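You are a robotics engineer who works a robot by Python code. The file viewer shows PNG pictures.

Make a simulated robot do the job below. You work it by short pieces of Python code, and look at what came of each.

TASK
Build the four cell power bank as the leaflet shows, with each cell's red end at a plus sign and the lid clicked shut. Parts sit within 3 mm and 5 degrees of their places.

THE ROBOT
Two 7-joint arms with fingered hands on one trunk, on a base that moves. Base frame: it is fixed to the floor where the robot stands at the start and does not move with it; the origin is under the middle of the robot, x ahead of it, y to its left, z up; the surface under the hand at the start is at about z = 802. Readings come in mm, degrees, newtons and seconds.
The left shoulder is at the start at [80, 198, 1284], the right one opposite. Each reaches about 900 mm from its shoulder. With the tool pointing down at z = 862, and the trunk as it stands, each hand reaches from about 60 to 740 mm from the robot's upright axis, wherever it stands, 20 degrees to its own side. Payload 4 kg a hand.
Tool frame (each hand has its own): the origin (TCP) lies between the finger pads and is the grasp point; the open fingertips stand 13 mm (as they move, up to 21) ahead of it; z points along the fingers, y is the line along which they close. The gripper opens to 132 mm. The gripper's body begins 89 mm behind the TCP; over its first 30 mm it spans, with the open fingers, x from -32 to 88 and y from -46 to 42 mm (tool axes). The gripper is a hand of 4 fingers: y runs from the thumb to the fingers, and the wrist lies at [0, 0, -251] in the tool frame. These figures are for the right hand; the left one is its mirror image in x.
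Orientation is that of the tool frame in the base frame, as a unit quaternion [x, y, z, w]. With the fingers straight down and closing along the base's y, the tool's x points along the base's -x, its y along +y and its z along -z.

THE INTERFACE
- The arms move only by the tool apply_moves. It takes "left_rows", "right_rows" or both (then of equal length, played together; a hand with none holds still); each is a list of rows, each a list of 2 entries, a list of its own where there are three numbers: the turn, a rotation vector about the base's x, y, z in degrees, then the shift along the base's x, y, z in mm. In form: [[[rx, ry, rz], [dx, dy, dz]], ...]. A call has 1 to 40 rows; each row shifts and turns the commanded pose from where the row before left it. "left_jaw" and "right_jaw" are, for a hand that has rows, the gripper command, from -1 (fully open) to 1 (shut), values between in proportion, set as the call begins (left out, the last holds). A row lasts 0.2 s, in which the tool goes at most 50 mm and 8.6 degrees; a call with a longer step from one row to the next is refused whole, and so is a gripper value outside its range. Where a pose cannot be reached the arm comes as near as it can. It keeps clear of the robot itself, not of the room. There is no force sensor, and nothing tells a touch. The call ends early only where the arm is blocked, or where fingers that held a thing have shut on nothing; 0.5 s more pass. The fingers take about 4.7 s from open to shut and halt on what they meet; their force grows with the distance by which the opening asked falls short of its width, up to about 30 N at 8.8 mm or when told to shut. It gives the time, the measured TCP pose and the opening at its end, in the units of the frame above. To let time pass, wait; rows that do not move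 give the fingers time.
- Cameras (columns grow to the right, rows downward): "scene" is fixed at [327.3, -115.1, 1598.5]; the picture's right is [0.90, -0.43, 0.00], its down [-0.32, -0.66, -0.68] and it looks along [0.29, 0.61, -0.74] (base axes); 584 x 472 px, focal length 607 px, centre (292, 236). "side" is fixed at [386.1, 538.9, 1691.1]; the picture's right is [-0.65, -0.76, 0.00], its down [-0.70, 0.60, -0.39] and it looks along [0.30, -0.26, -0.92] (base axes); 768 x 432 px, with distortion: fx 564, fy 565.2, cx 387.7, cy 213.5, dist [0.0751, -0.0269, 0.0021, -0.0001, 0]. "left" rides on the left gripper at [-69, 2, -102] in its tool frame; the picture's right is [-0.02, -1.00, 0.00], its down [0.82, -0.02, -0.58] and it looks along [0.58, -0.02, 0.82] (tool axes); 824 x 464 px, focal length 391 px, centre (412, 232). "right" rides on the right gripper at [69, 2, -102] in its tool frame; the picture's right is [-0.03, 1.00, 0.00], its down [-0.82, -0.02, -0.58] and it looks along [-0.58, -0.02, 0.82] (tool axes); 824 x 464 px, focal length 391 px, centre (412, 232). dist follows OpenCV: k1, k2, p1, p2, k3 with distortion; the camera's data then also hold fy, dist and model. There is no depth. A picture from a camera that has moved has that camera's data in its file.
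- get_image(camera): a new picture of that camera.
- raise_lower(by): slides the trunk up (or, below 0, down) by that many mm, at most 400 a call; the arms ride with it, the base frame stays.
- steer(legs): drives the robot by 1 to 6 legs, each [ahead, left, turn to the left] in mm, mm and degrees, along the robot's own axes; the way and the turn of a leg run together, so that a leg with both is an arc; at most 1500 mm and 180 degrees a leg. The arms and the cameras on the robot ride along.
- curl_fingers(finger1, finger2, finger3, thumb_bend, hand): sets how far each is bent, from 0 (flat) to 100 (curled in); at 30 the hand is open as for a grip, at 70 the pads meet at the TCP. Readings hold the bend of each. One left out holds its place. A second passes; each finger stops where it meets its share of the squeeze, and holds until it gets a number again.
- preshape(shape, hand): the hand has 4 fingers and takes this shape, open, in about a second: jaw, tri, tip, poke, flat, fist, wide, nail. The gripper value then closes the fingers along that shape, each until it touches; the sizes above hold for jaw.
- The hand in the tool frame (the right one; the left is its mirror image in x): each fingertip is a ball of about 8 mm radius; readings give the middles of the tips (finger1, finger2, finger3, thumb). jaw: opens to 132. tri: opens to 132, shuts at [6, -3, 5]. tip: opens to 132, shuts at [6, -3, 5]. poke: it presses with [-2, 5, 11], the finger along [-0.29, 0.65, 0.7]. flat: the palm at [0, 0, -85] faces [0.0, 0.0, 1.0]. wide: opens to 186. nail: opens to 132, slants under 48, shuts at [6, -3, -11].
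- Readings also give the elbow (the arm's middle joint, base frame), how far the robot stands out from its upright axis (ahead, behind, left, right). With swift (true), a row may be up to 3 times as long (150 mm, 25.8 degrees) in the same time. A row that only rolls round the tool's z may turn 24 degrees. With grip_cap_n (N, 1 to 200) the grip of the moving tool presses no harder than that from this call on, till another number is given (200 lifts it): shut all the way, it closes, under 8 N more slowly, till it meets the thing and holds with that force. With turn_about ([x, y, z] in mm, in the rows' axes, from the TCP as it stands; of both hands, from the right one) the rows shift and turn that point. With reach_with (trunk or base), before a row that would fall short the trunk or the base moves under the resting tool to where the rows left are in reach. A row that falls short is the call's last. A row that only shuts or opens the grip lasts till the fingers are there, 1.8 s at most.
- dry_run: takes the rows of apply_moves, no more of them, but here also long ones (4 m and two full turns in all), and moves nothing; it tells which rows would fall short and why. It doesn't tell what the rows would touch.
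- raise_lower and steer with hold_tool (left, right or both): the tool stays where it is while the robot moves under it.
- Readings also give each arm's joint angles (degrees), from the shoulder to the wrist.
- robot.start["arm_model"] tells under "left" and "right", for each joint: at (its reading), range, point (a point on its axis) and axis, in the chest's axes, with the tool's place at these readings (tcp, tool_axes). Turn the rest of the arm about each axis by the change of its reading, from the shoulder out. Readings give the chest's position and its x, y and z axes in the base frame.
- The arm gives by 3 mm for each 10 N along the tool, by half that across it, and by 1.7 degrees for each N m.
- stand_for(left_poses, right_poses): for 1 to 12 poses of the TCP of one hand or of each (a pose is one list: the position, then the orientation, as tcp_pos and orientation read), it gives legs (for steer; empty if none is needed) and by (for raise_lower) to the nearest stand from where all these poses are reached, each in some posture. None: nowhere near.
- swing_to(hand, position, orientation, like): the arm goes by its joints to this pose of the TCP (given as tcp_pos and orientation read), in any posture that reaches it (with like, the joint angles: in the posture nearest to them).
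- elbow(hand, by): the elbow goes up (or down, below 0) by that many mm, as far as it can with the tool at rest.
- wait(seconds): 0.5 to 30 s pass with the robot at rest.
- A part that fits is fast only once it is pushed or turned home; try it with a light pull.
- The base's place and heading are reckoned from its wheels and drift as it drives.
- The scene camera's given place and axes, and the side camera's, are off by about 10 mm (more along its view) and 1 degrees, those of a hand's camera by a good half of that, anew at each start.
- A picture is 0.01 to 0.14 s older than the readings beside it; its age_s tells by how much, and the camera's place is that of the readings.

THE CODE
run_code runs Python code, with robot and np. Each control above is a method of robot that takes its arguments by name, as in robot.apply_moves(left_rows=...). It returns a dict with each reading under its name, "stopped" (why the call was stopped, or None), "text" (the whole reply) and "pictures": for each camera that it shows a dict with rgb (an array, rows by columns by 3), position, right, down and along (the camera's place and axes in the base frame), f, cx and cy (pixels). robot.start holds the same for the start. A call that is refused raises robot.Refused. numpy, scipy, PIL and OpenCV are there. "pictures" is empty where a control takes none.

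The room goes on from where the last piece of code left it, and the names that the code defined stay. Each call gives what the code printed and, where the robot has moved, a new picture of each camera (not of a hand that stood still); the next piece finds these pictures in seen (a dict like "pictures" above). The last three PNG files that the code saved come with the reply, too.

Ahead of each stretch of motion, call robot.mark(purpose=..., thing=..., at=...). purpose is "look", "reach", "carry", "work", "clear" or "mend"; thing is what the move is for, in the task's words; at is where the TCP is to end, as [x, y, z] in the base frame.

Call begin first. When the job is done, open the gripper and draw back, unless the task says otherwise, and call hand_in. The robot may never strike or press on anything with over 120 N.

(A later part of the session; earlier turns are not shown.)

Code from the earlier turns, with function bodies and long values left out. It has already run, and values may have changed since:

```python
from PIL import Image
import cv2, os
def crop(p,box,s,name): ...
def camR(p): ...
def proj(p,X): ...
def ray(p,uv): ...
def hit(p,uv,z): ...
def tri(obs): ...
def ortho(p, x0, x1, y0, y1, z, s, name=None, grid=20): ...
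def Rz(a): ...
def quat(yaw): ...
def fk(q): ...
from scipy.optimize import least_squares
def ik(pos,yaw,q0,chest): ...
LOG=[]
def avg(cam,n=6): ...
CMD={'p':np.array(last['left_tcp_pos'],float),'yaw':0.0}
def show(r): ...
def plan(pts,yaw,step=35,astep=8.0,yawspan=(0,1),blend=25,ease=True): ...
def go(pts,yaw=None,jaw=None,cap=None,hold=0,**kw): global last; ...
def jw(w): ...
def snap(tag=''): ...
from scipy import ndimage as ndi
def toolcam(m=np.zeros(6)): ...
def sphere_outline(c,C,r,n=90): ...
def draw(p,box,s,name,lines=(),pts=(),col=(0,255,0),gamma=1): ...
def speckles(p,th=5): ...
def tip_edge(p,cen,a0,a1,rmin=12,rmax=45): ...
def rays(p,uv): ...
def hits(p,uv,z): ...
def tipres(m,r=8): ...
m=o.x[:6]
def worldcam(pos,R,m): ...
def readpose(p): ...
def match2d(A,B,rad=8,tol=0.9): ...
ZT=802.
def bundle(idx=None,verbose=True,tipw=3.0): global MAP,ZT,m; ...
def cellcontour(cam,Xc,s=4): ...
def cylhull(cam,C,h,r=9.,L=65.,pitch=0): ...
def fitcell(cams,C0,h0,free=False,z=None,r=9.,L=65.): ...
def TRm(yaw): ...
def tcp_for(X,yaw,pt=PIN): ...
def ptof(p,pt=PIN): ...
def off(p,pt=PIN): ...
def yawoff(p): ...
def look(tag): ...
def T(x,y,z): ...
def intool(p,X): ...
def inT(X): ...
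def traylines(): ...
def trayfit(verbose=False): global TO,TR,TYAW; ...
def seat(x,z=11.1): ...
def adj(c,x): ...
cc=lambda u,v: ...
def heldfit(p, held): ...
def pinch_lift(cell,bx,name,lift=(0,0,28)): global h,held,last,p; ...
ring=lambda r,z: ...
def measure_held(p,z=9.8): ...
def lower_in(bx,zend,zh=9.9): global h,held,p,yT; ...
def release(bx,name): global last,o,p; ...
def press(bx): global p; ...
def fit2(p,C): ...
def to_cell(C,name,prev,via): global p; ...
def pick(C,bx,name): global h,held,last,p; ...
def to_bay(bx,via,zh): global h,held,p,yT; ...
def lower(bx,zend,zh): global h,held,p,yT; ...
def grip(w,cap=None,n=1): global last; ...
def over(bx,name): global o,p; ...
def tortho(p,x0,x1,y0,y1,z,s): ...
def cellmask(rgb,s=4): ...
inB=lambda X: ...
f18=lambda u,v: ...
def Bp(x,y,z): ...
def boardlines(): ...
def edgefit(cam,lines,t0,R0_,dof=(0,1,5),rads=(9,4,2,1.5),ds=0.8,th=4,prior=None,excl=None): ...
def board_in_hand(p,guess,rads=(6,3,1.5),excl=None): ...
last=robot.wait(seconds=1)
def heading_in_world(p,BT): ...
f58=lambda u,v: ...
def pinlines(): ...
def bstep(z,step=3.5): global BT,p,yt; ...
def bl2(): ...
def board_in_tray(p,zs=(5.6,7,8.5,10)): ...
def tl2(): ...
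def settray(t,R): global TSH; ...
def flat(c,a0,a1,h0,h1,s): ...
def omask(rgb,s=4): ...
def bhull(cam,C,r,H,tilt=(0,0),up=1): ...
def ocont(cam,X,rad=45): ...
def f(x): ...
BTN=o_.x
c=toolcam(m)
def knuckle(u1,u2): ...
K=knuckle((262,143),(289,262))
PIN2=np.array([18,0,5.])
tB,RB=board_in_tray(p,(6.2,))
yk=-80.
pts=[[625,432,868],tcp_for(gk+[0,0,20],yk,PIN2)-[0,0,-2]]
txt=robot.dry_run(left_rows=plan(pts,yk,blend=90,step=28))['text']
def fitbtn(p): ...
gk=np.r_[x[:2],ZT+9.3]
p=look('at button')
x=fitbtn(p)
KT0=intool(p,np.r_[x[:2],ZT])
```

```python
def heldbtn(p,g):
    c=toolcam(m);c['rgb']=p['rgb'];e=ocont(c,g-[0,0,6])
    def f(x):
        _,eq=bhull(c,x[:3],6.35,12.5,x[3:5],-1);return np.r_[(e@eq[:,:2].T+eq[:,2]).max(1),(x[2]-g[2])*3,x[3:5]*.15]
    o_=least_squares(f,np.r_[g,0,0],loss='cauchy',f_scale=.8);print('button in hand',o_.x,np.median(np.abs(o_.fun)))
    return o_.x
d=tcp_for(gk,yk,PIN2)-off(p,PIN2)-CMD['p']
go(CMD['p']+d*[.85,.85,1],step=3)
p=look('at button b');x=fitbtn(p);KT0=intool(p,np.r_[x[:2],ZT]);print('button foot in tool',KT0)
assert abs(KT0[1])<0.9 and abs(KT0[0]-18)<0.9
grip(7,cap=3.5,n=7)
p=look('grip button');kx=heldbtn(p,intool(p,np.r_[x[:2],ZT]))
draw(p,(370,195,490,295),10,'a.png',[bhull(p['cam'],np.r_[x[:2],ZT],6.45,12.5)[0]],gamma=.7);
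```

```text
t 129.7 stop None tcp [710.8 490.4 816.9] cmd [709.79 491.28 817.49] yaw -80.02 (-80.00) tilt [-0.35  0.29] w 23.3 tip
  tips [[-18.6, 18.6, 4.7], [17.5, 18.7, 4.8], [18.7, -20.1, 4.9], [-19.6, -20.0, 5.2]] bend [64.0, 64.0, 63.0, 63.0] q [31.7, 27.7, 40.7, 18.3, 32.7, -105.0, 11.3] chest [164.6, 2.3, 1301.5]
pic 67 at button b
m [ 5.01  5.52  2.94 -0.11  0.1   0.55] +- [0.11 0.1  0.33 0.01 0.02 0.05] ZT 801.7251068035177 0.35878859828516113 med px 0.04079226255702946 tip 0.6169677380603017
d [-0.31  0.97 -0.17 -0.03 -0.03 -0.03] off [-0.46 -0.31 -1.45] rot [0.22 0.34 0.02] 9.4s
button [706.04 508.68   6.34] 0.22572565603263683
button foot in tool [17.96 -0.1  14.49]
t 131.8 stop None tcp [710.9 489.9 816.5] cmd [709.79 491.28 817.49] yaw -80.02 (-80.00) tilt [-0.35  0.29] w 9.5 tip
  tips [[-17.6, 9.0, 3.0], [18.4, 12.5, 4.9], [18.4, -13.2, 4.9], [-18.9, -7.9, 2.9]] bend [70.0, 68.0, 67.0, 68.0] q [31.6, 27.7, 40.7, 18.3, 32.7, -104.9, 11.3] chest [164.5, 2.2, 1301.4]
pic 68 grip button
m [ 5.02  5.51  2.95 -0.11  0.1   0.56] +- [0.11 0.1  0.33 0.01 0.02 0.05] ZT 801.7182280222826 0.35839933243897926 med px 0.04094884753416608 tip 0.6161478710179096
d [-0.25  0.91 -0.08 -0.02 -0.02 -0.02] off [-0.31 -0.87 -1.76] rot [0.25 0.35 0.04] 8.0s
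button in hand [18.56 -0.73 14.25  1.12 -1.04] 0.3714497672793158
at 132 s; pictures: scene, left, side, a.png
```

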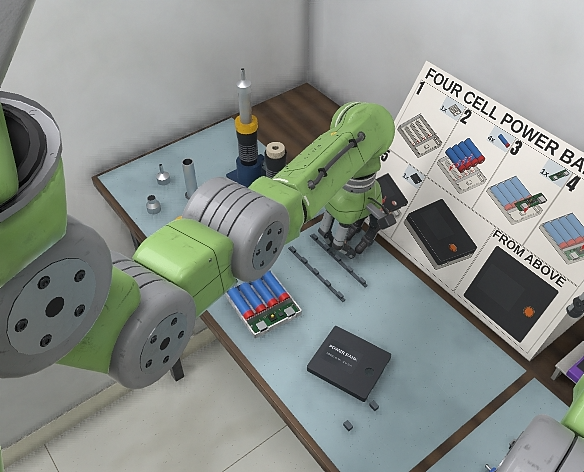

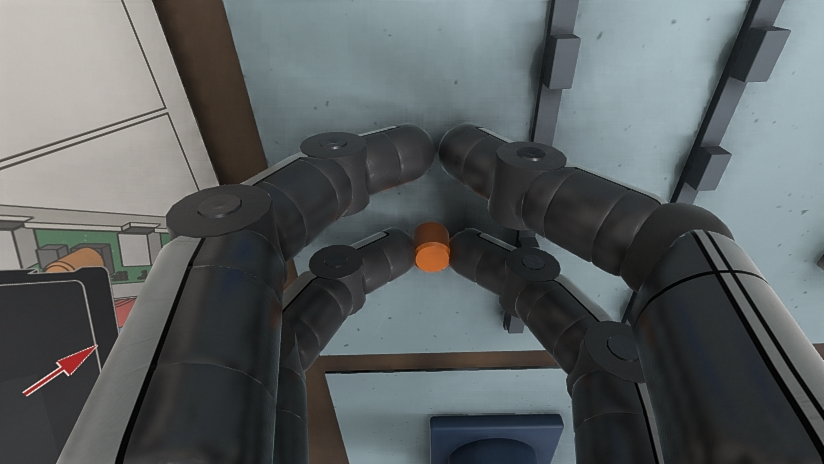

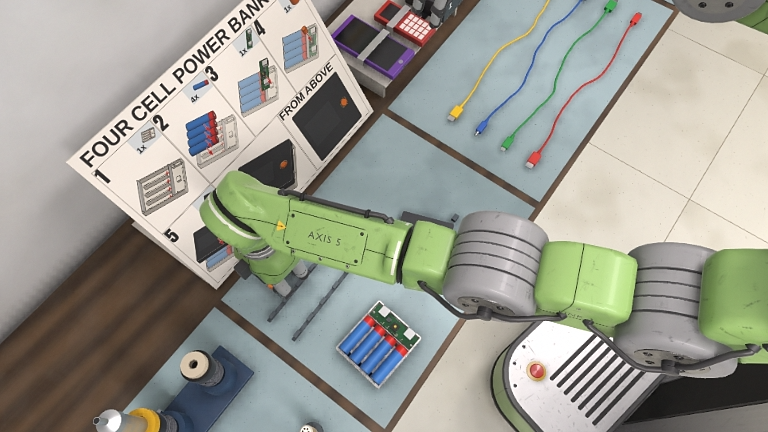

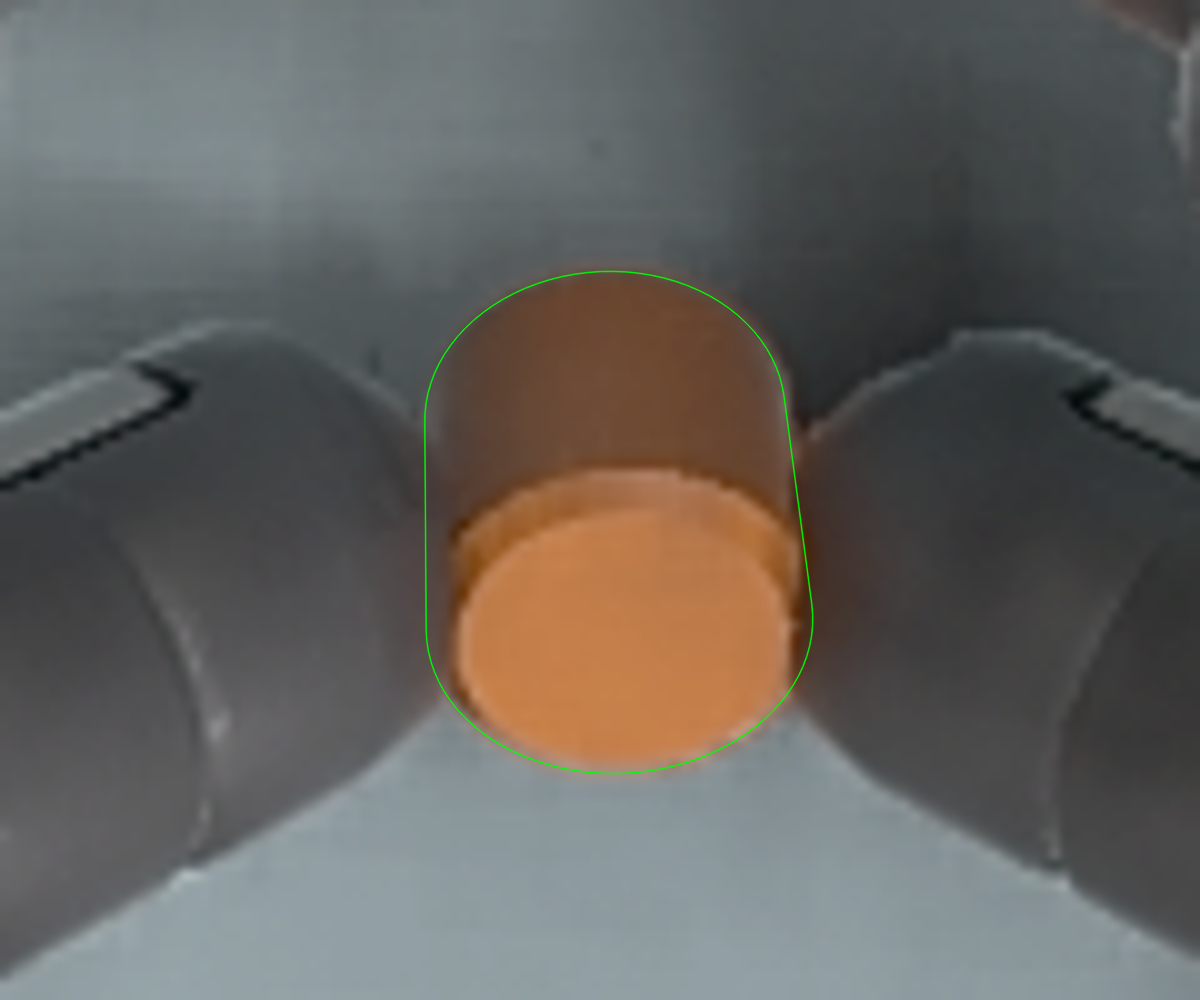

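```python
KT=intool(p,np.r_[x[:2],ZT])+[0,-0.15,0];print(KT);pk=p
trayfit()
robot.mark(purpose="carry",thing="button",at=[float(v) for v in tcp_for(T(-2.3,-13.4,10.8),TYAW-111,KT)])
go(CMD['p']+[0,0,16],step=6)
p=look('lift button');kx=heldbtn(p,KT)
Image.fromarray(np.hstack([draw(q,(395,205,470,290),10,None,[bhull(toolcam(m),KT,6.45,12.5,(0,0),-1)[0]],gamma=.7) for q in (pk,p)])).save('a.png')
# the stem, from the three last views of the seated board
def stemtop(q,guess):
    uv=proj(q['cam'],guess);u0,v0=(uv-16).astype(int);s=6
    a=cv2.resize(q['rgb'][v0:v0+32,u0:u0+32].astype(np.float32),None,fx=s,fy=s,interpolation=cv2.INTER_CUBIC);L=(a[...,0]+a[...,1])/2-a[...,2]
    M=ndi.binary_fill_holes((a[...,0]>0.72*a[...,0][L>50].max())&(L>45));M=ndi.binary_opening(M,iterations=6);yy,xx=np.nonzero(M)
    return np.array([u0+(xx.mean()+.5)/s,v0+(yy.mean()+.5)/s])
for i in (61,62,63,64):print(i,inT(hit(LOG[i]['cam'],stemtop(LOG[i],T(-2.3,-13.4,14)),ZT+13.9)))
```

```text
[18.54 -0.29 14.21]
tray [531.71 423.47 801.72] 11.750963977463178
t 133.2 stop None tcp [709.3 491.1 830.8] cmd [709.79 491.28 833.49] yaw -80.02 (-80.00) tilt [-0.26  0.22] w 9.5 tip
  tips [[-17.6, 9.0, 3.0], [18.1, 12.7, 5.6], [18.4, -13.2, 4.9], [-18.9, -7.9, 2.9]] bend [70.0, 67.0, 67.0, 68.0] q [31.7, 26.7, 43.9, 18.1, 34.0, -107.6, 12.5] chest [164.9, 2.4, 1301.4]
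pic 69 lift button
m [ 5.03  5.51  2.96 -0.11  0.1   0.56] +- [0.11 0.1  0.33 0.01 0.02 0.05] ZT 801.7146261579873 0.3580773444064267 med px 0.041074711749404594 tip 0.6160415942146787
d [-0.02  0.51  0.09  0.    0.06  0.04] off [-0.21 -0.57 -2.68] rot [0.2  0.3  0.01] 5.6s
button in hand [18.39 -0.49 14.31  0.77 -2.62] 0.3181381786544648
61 [ -2.34 -13.9   13.9 ]
62 [ -2.57 -13.96  13.9 ]
63 [ -2.42 -13.51  13.9 ]
64 [ -3.13 -14.34  13.9 ]
at 133 s; pictures: scene, left, side, a.png
```

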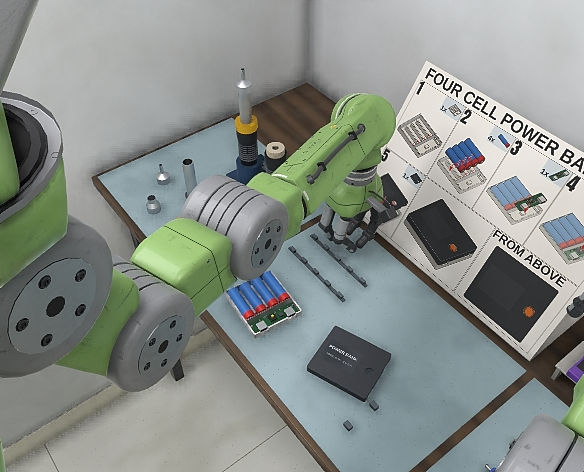

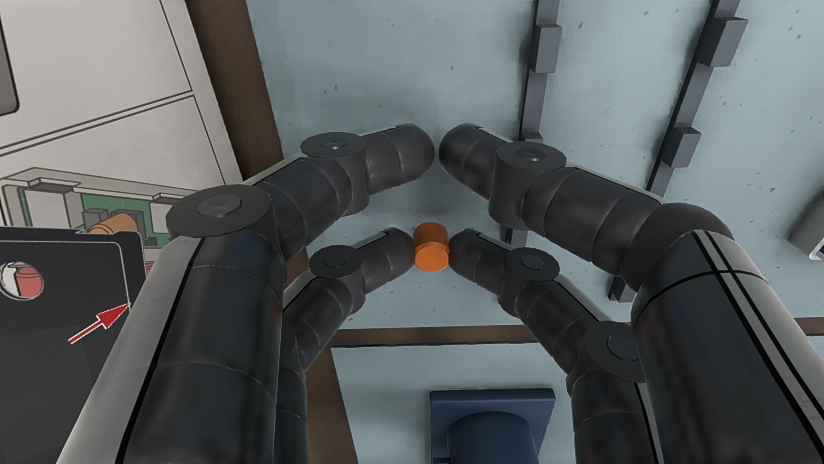

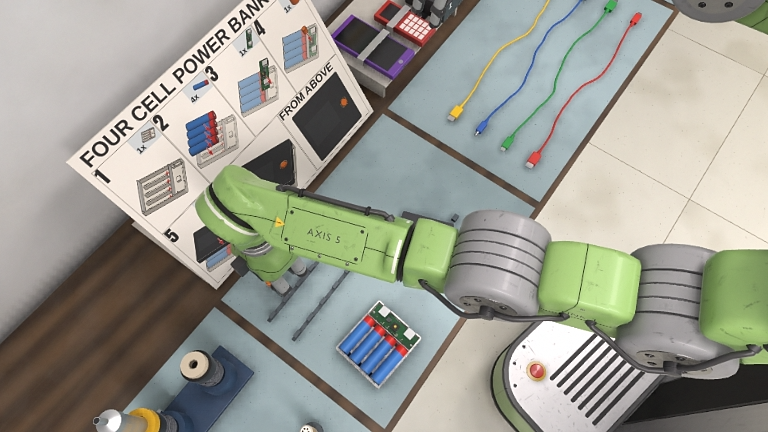

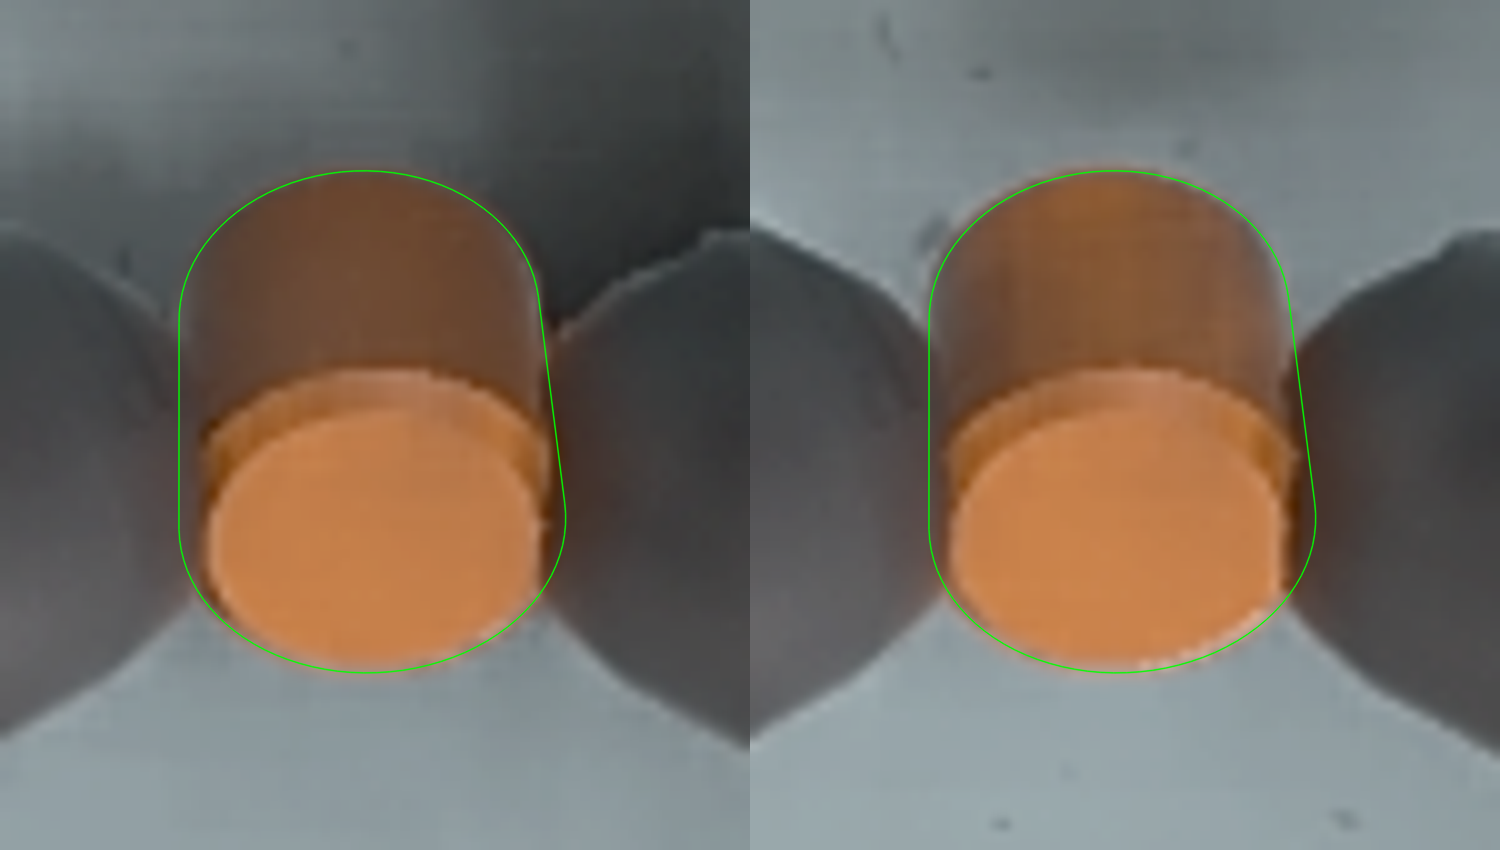

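```python
ys=TYAW-90-21
pts=[[640,470,858],tcp_for(T(-2.8,-14,28),ys,KT)-[-0.3,0,-1.8]]
txt=robot.dry_run(left_rows=plan(pts,ys,blend=60,step=28))['text'];print(txt);assert 'every row' in txt
go(pts,yaw=ys,blend=60,step=28)
p=look('over stem');trayfit();kx=heldbtn(p,KT);print('button foot',inT(ptof(p,KT)))
draw(p,(350,160,520,290),8,'a.png',[bhull(toolcam(m),KT,6.45,12.5,(0,0),-1)[0]],gamma=.7);
draw(LOG[64],(400,80,446,126),16,'b.png');
```

```text
every row is in reach
left fingertips at the last pose, as now bent (base frame): [[525.0, 367.0, 841.0], [538.0, 401.0, 839.0], [512.0, 407.0, 839.0], [508.0, 370.0, 841.0]]
t 136.2 stop None tcp [521.  386.7 844.7] cmd [520.5  386.62 845.72] yaw -103.56 (-103.63) tilt [0.52 0.26] w 9.5 tip
  tips [[-17.6, 9.0, 3.0], [18.1, 12.7, 5.6], [18.4, -13.2, 4.9], [-18.9, -7.9, 2.9]] bend [70.0, 67.0, 67.0, 68.0] q [33.8, -42.4, 84.8, 58.4, 43.8, -124.9, -3.7] chest [164.0, 1.9, 1299.7]
pic 70 over stem
m [ 5.04  5.51  2.96 -0.11  0.1   0.55] +- [0.1  0.1  0.33 0.01 0.02 0.05] ZT 801.7166254485973 0.356957177364503 med px 0.041169625151004516 tip 0.6137555472922793
d [-0.29  0.24  0.14 -0.05  0.07  0.04] off [-0.03 -0.49 -1.35] rot [ 0.25 -0.31  0.12] 6.5s
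tray [531.73 423.45 801.72] 11.754220110619947
button in hand [17.74 -0.31 14.24  0.61 -6.85] 0.617132939701527
button foot [ -2.63 -14.43  28.65]
at 136 s; pictures: scene, left, side, a.png, b.png
```

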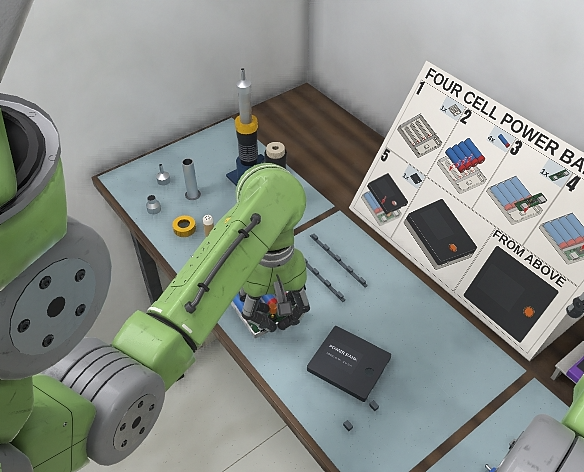

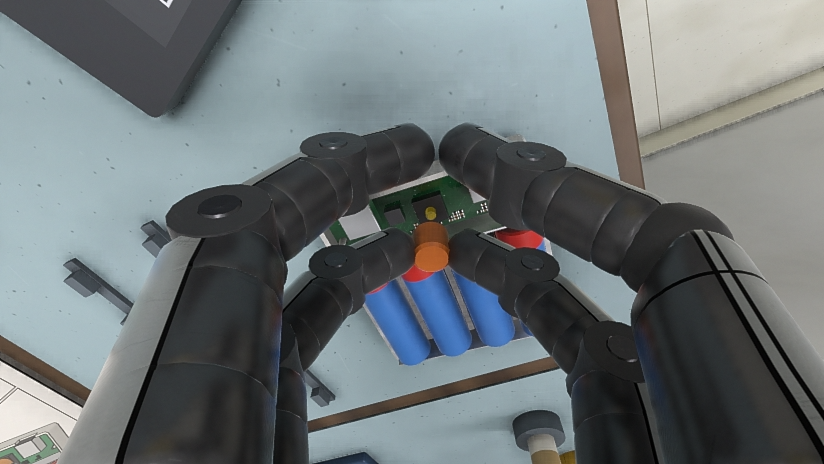

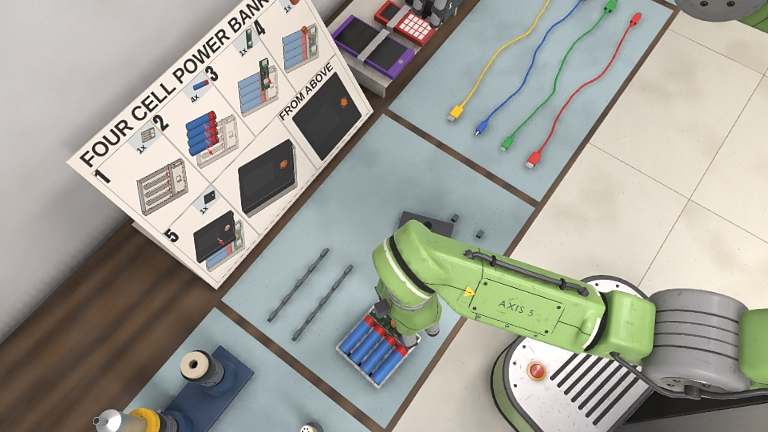

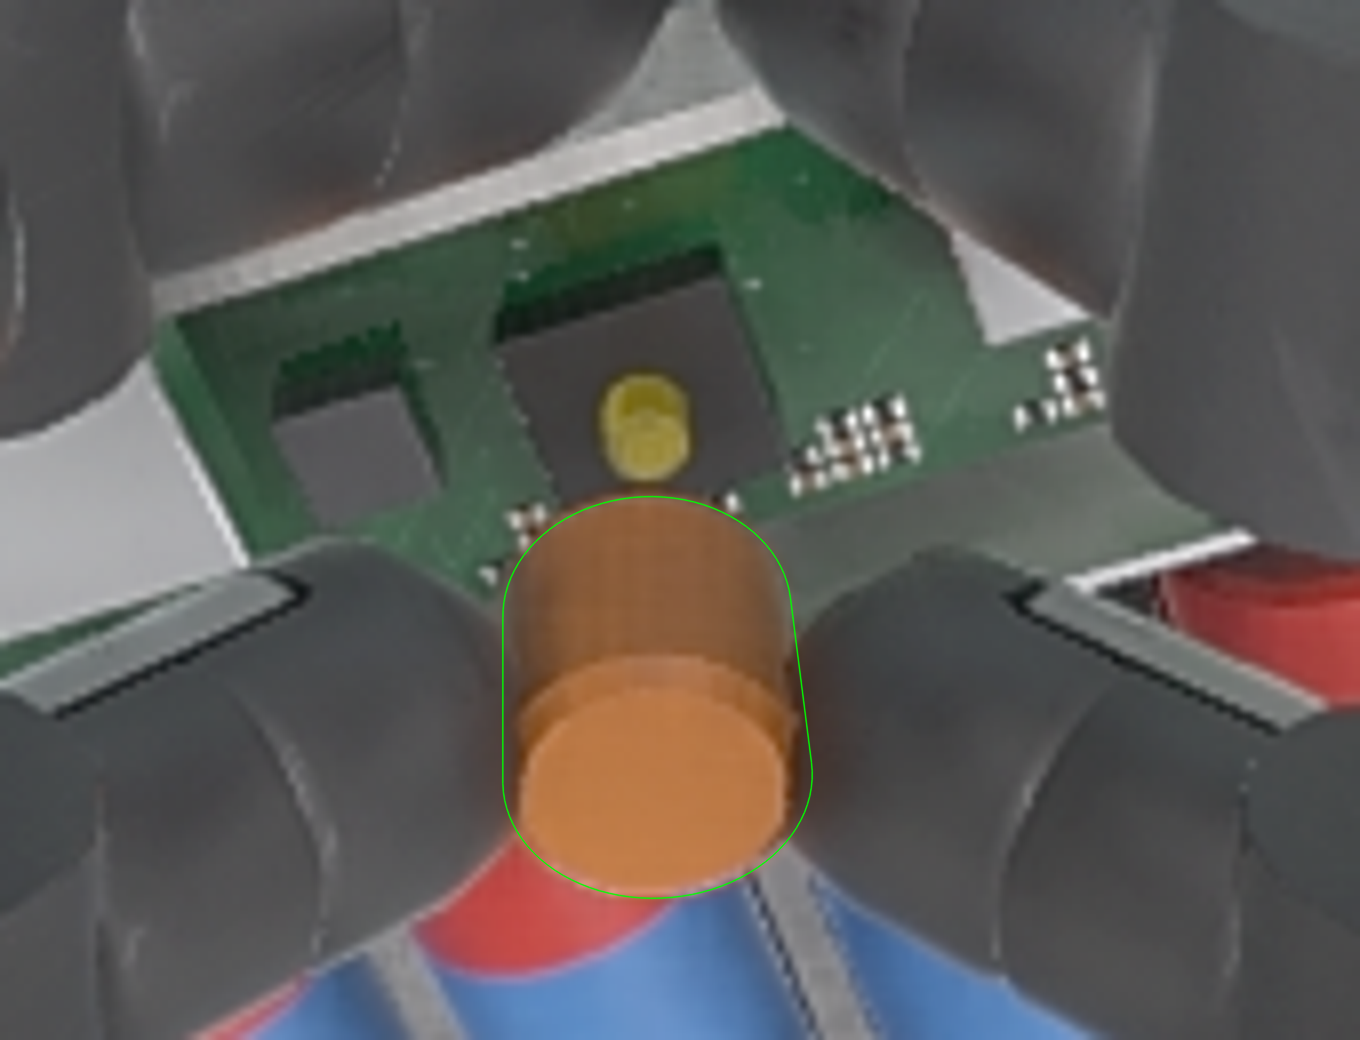

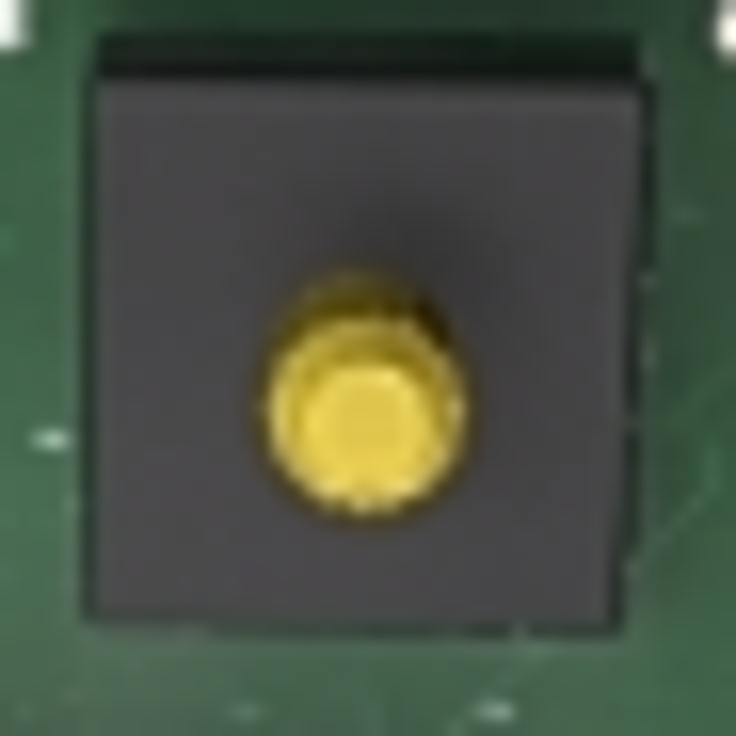

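```python
p70=p
def stem():
    g=lambda a,b:tri([(p70['cam'],(350+a[0]/8,160+a[1]/8)),(LOG[64]['cam'],(400+b[0]/16,80+b[1]/16))])
    return [g((645,451),(366,428)),g((497,346),(612,624)),g((723,276),(92,615)),g((793,480),(96,80))]
for X,e in stem():print(inT(X),np.abs(e).max())
def stemxy():
    s=stem();return (0.6*s[0][0]+0.2*(s[1][0]+s[3][0]))[:2]
def kstep(z,step,gain=1.0):
    global p
    d=tcp_for(np.r_[stemxy(),ZT+z],ys,KT)-off(p,KT)-CMD['p'];assert np.linalg.norm(d[:2])<2.5
    go(CMD['p']+d*[gain,gain,1],step=step)
    p=look('button %g'%z);trayfit();e=ptof(p,KT)-np.r_[stemxy(),ZT];print('foot - stem',e)
    draw(p,(350,160,520,290),8,'a.png',[bhull(toolcam(m),KT,6.45,12.5,(0,0),-1)[0],proj(p['cam'],np.array([s[0] for s in stem()[1:]]))],gamma=.7);return e
e=kstep(16.3,5)
```

```text
[ -2.92 -14.03  14.79] 0.1259022173167068
[  2.74 -19.64  10.58] 0.0061212909153027795
[ -8.8  -19.64  10.53] 0.09809337196679735
[-8.73 -7.87 11.61] 0.03340870481991942
t 137.3 stop None tcp [519.7 387.4 831.4] cmd [520.12 387.09 833.38] yaw -103.65 (-103.63) tilt [0.09 0.07] w 9.5 tip
  tips [[-17.6, 9.0, 3.0], [18.1, 12.7, 5.6], [18.4, -13.2, 4.9], [-18.9, -7.9, 2.9]] bend [70.0, 67.0, 67.0, 68.0] q [33.8, -41.3, 82.6, 57.9, 42.5, -122.8, -5.0] chest [164.2, 2.1, 1299.7]
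pic 71 button 16.3
m [ 5.03  5.51  2.96 -0.11  0.1   0.55] +- [0.1  0.1  0.33 0.01 0.01 0.05] ZT 801.713011492446 0.3559007425966533 med px 0.041282174223685894 tip 0.6151416087684383
d [ 0.14 -0.19  0.04  0.01 -0.03  0.07] off [ 0.06 -0.66 -2.26] rot [ 0.12 -0.12  0.14] 4.9s
tray [531.72 423.46 801.71] 11.749812060692351
foot - stem [ 0.06 -0.2  15.29]
at 137 s; pictures: scene, left, side, a.png
```

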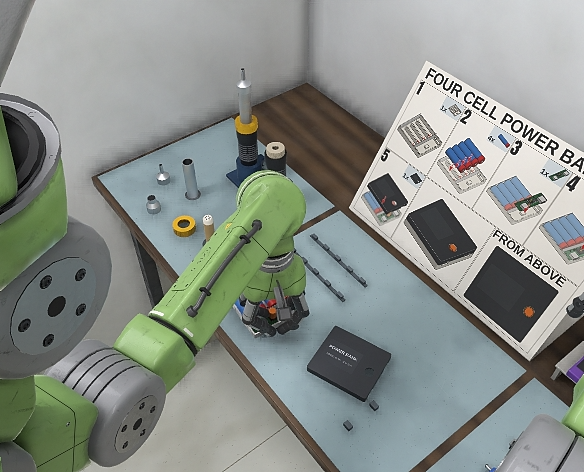

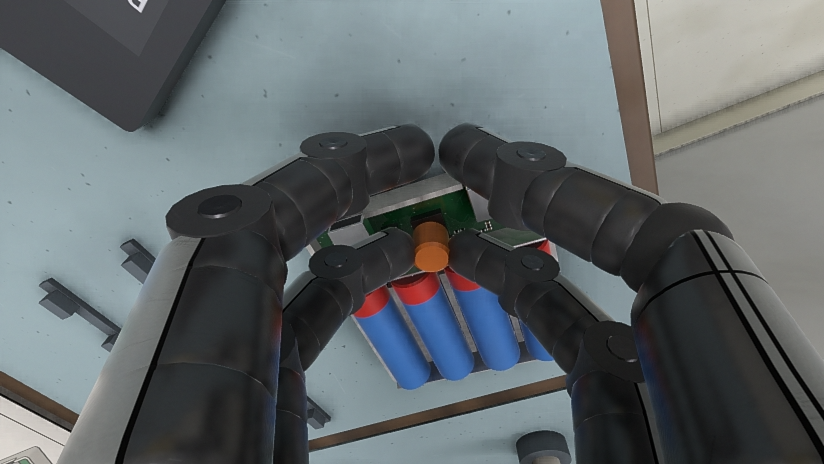

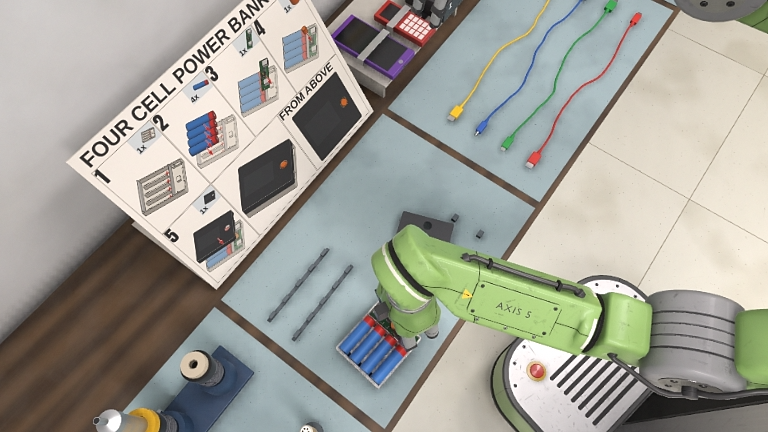

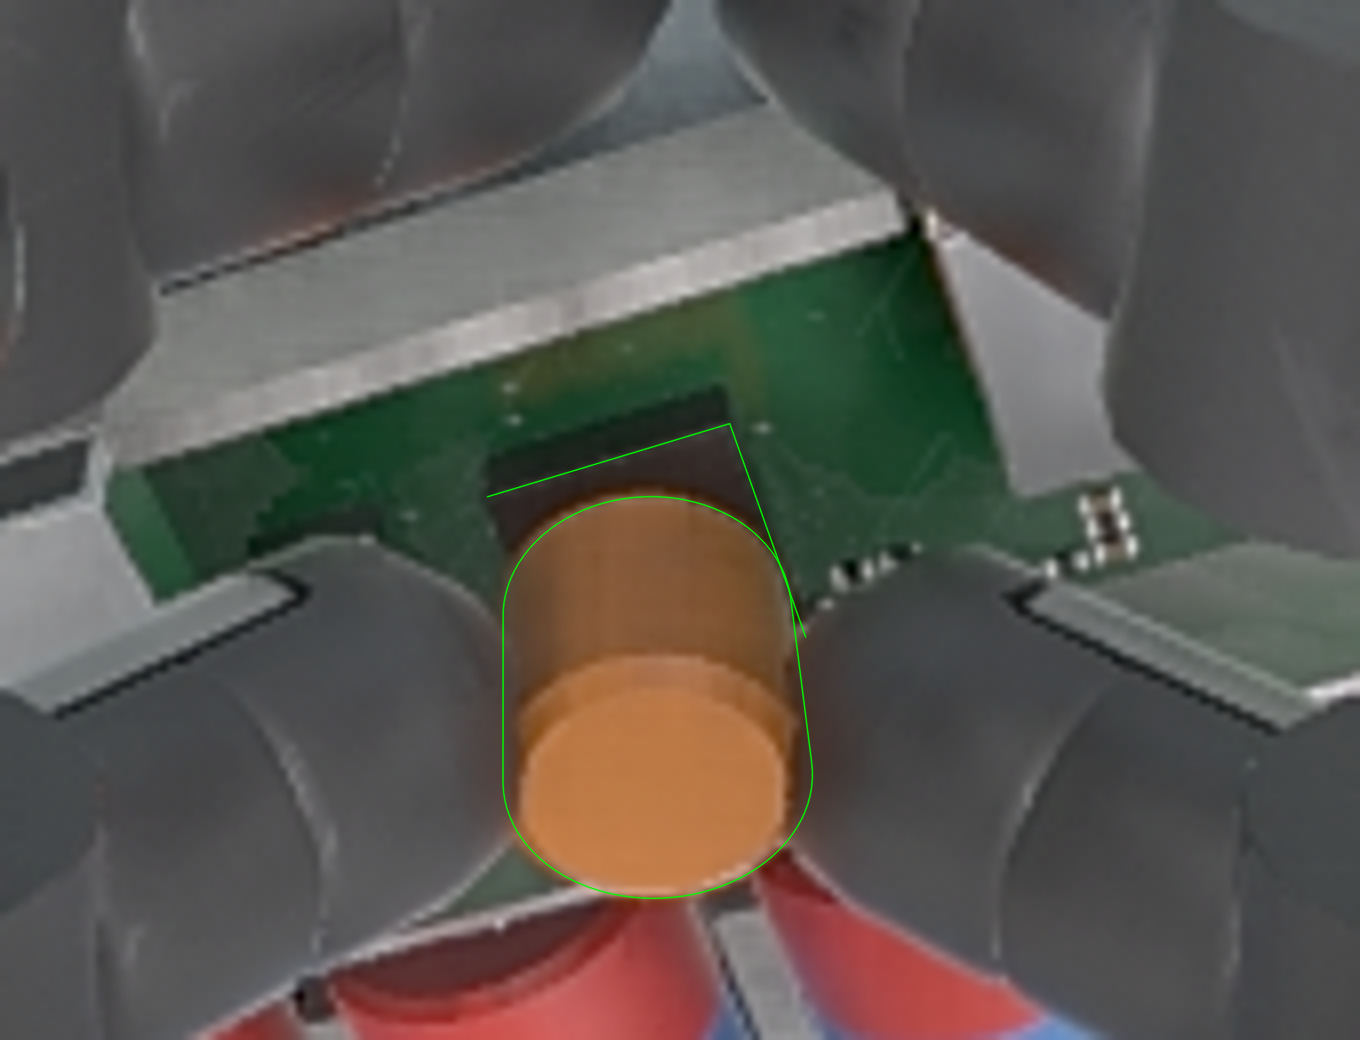

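```python
e=kstep(11.2,1.6,0.6)
```

```text
t 138.3 stop None tcp [520.5 387.8 827.6] cmd [520.08 387.21 829.29] yaw -103.65 (-103.63) tilt [0.18 0.14] w 9.4 tip
  tips [[-17.6, 9.0, 3.0], [17.8, 11.6, 5.5], [18.4, -13.2, 4.9], [-18.9, -7.9, 2.9]] bend [70.0, 68.0, 67.0, 68.0] q [33.9, -41.0, 82.0, 57.9, 42.0, -122.0, -5.5] chest [164.1, 1.9, 1299.8]
pic 72 button 11.2
m [ 5.03  5.52  2.95 -0.11  0.1   0.56] +- [0.1  0.1  0.33 0.01 0.01 0.05] ZT 801.7152584139097 0.3549148368002556 med px 0.04132268555953812 tip 0.6164074985917234
d [ 0.11 -0.46  0.38 -0.01  0.05  0.05] off [-0.1  -0.08 -1.89] rot [ 0.18 -0.14  0.13] 8.7s
tray [531.72 423.48 801.72] 11.745961440280853
foot - stem [-0.12  0.49 11.61]
at 138 s; pictures: scene, left, side, a.png
```

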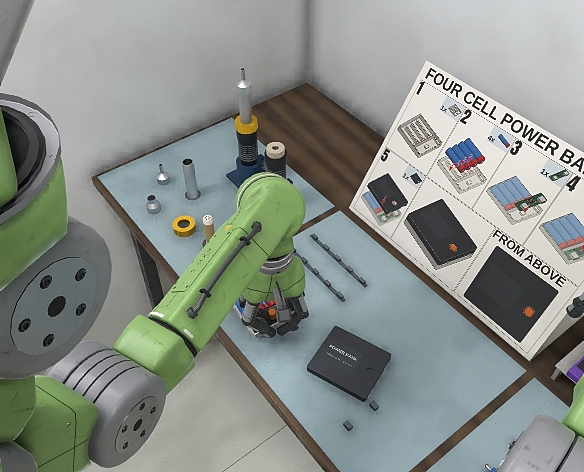

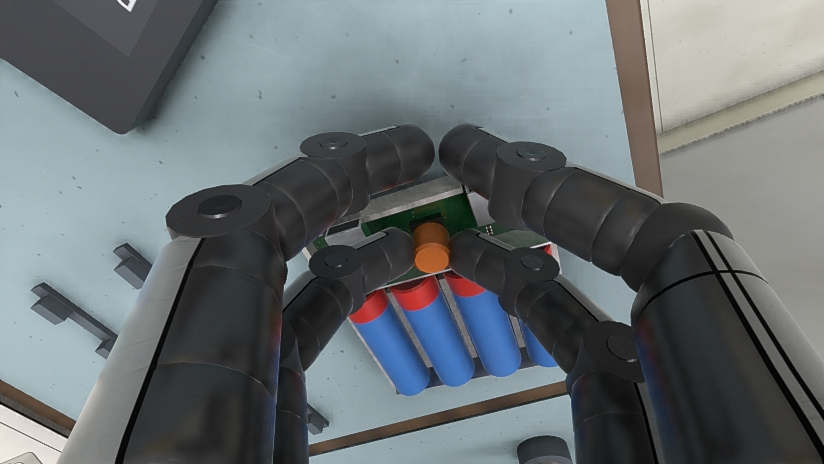

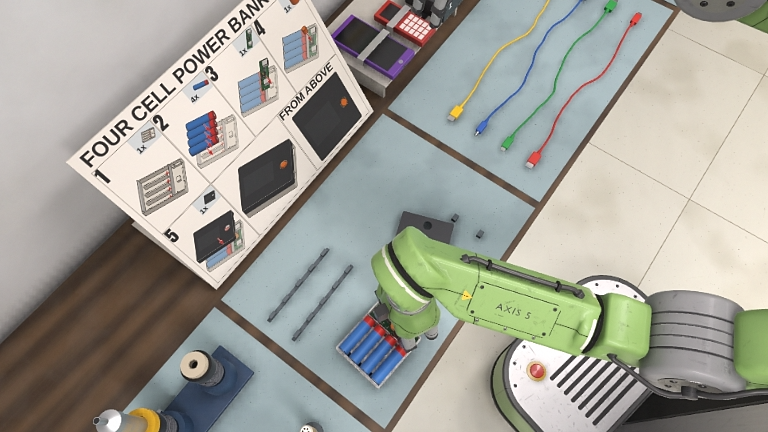

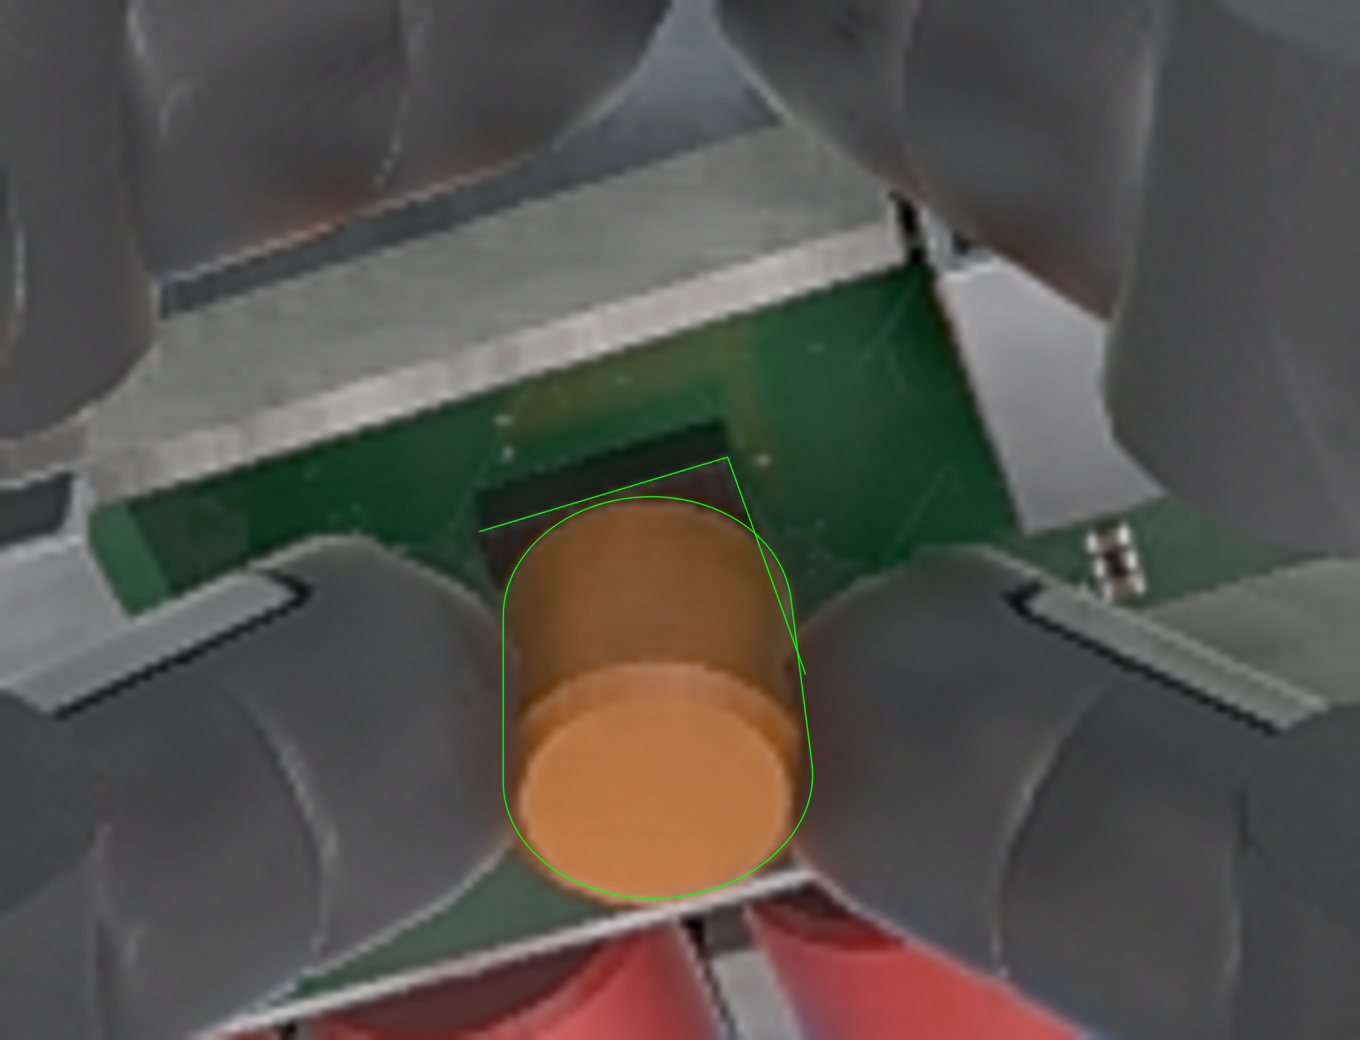

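```python
robot.mark(purpose="clear",thing="button",at=[float(v) for v in CMD['p']+[0,0,16]])
go(CMD['p']+[0,0,0.4],jaw=jw(18),step=2,hold=3)
p=look('button released');trayfit()
def btn_on_board(p):
    c=p['cam'];g=np.r_[stemxy(),ZT+11.5];e=ocont(c,g+[0,0,6])
    def f(x):
        _,eq=bhull(c,np.r_[g[:2]+x[1:3],x[0]],6.3,12.5);return np.r_[(e@eq[:,:2].T+eq[:,2]).max(1),x[1:3]*20]
    o_=least_squares(f,[g[2],0,0],loss='soft_l1',f_scale=.6);print('button foot height',o_.x[0]-ZT,o_.x[1:],np.median(np.abs(o_.fun)));return o_.x[0]-ZT
zb=btn_on_board(p)
draw(p,(350,160,520,290),8,'a.png',[bhull(p['cam'],np.r_[stemxy(),ZT+zb],6.45,12.5)[0],proj(p['cam'],np.array([s[0] for s in stem()[1:]]))],gamma=.7);
assert last['left_width']>15
go(CMD['p']+[0,0,16],step=7)
p=look('over button');trayfit();zb=btn_on_board(p);print(ptof(p,PIN2)-np.r_[stemxy(),ZT])
draw(p,(350,160,520,290),8,'b.png',[bhull(p['cam'],np.r_[stemxy(),ZT+zb],6.45,12.5)[0],proj(p['cam'],np.array([s[0] for s in stem()[1:]]))],gamma=.7);
```

```text
t 139.8 stop None tcp [520.6 387.6 827.1] cmd [520.08 387.21 829.69] yaw -103.65 (-103.63) tilt [0.18 0.14] w 17.9 tip
  tips [[-17.7, 15.8, 5.2], [18.0, 17.3, 4.8], [17.8, -16.3, 4.7], [-18.2, -17.0, 4.7]] bend [65.0, 65.0, 65.0, 65.0] q [33.9, -41.0, 81.9, 57.9, 42.0, -121.9, -5.5] chest [164.2, 2.0, 1299.7]
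pic 73 button released
m [ 5.02  5.52  2.94 -0.11  0.1   0.56] +- [0.1  0.1  0.33 0.01 0.01 0.05] ZT 801.7172746313676 0.3540018922948273 med px 0.04127135775271594 tip 0.6179173907550096
d [ 0.16 -0.54  0.43 -0.01  0.04  0.06] off [ 0.01 -0.32 -2.74] rot [ 0.15 -0.15  0.14] 8.1s
tray [531.72 423.49 801.72] 11.74165429646882
button foot height 15.504671858643064 [ 0.62 -2.57] 0.49387041827174016
t 141.1 stop None tcp [518.7 387.1 843.9] cmd [520.08 387.21 845.69] yaw -103.65 (-103.63) tilt [0.18 0.14] w 18.3 tip
  tips [[-17.7, 15.8, 5.2], [18.0, 17.3, 4.8], [17.8, -16.3, 4.7], [-18.2, -17.0, 4.7]] bend [65.0, 65.0, 65.0, 65.0] q [34.0, -42.4, 85.0, 58.1, 43.8, -124.9, -3.8] chest [164.3, 2.2, 1299.7]
pic 74 over button
m [ 5.02  5.53  2.95 -0.11  0.1   0.56] +- [0.1  0.1  0.33 0.01 0.01 0.05] ZT 801.6990417102782 0.35318359396010085 med px 0.04141536403425839 tip 0.6195444246753611
d [0.72 0.04 0.35 0.02 0.04 0.13] off [-0.55 -0.2  -2.  ] rot [ 0.13 -0.13  0.12] 8.5s
tray [531.7 423.5 801.7] 11.74037056164264
button foot height 16.618986278101943 [ 0.59 -3.02] 0.44071345080726587
[-0.42 -0.27 37.09]
at 141 s; pictures: scene, left, side, a.png, b.png
```

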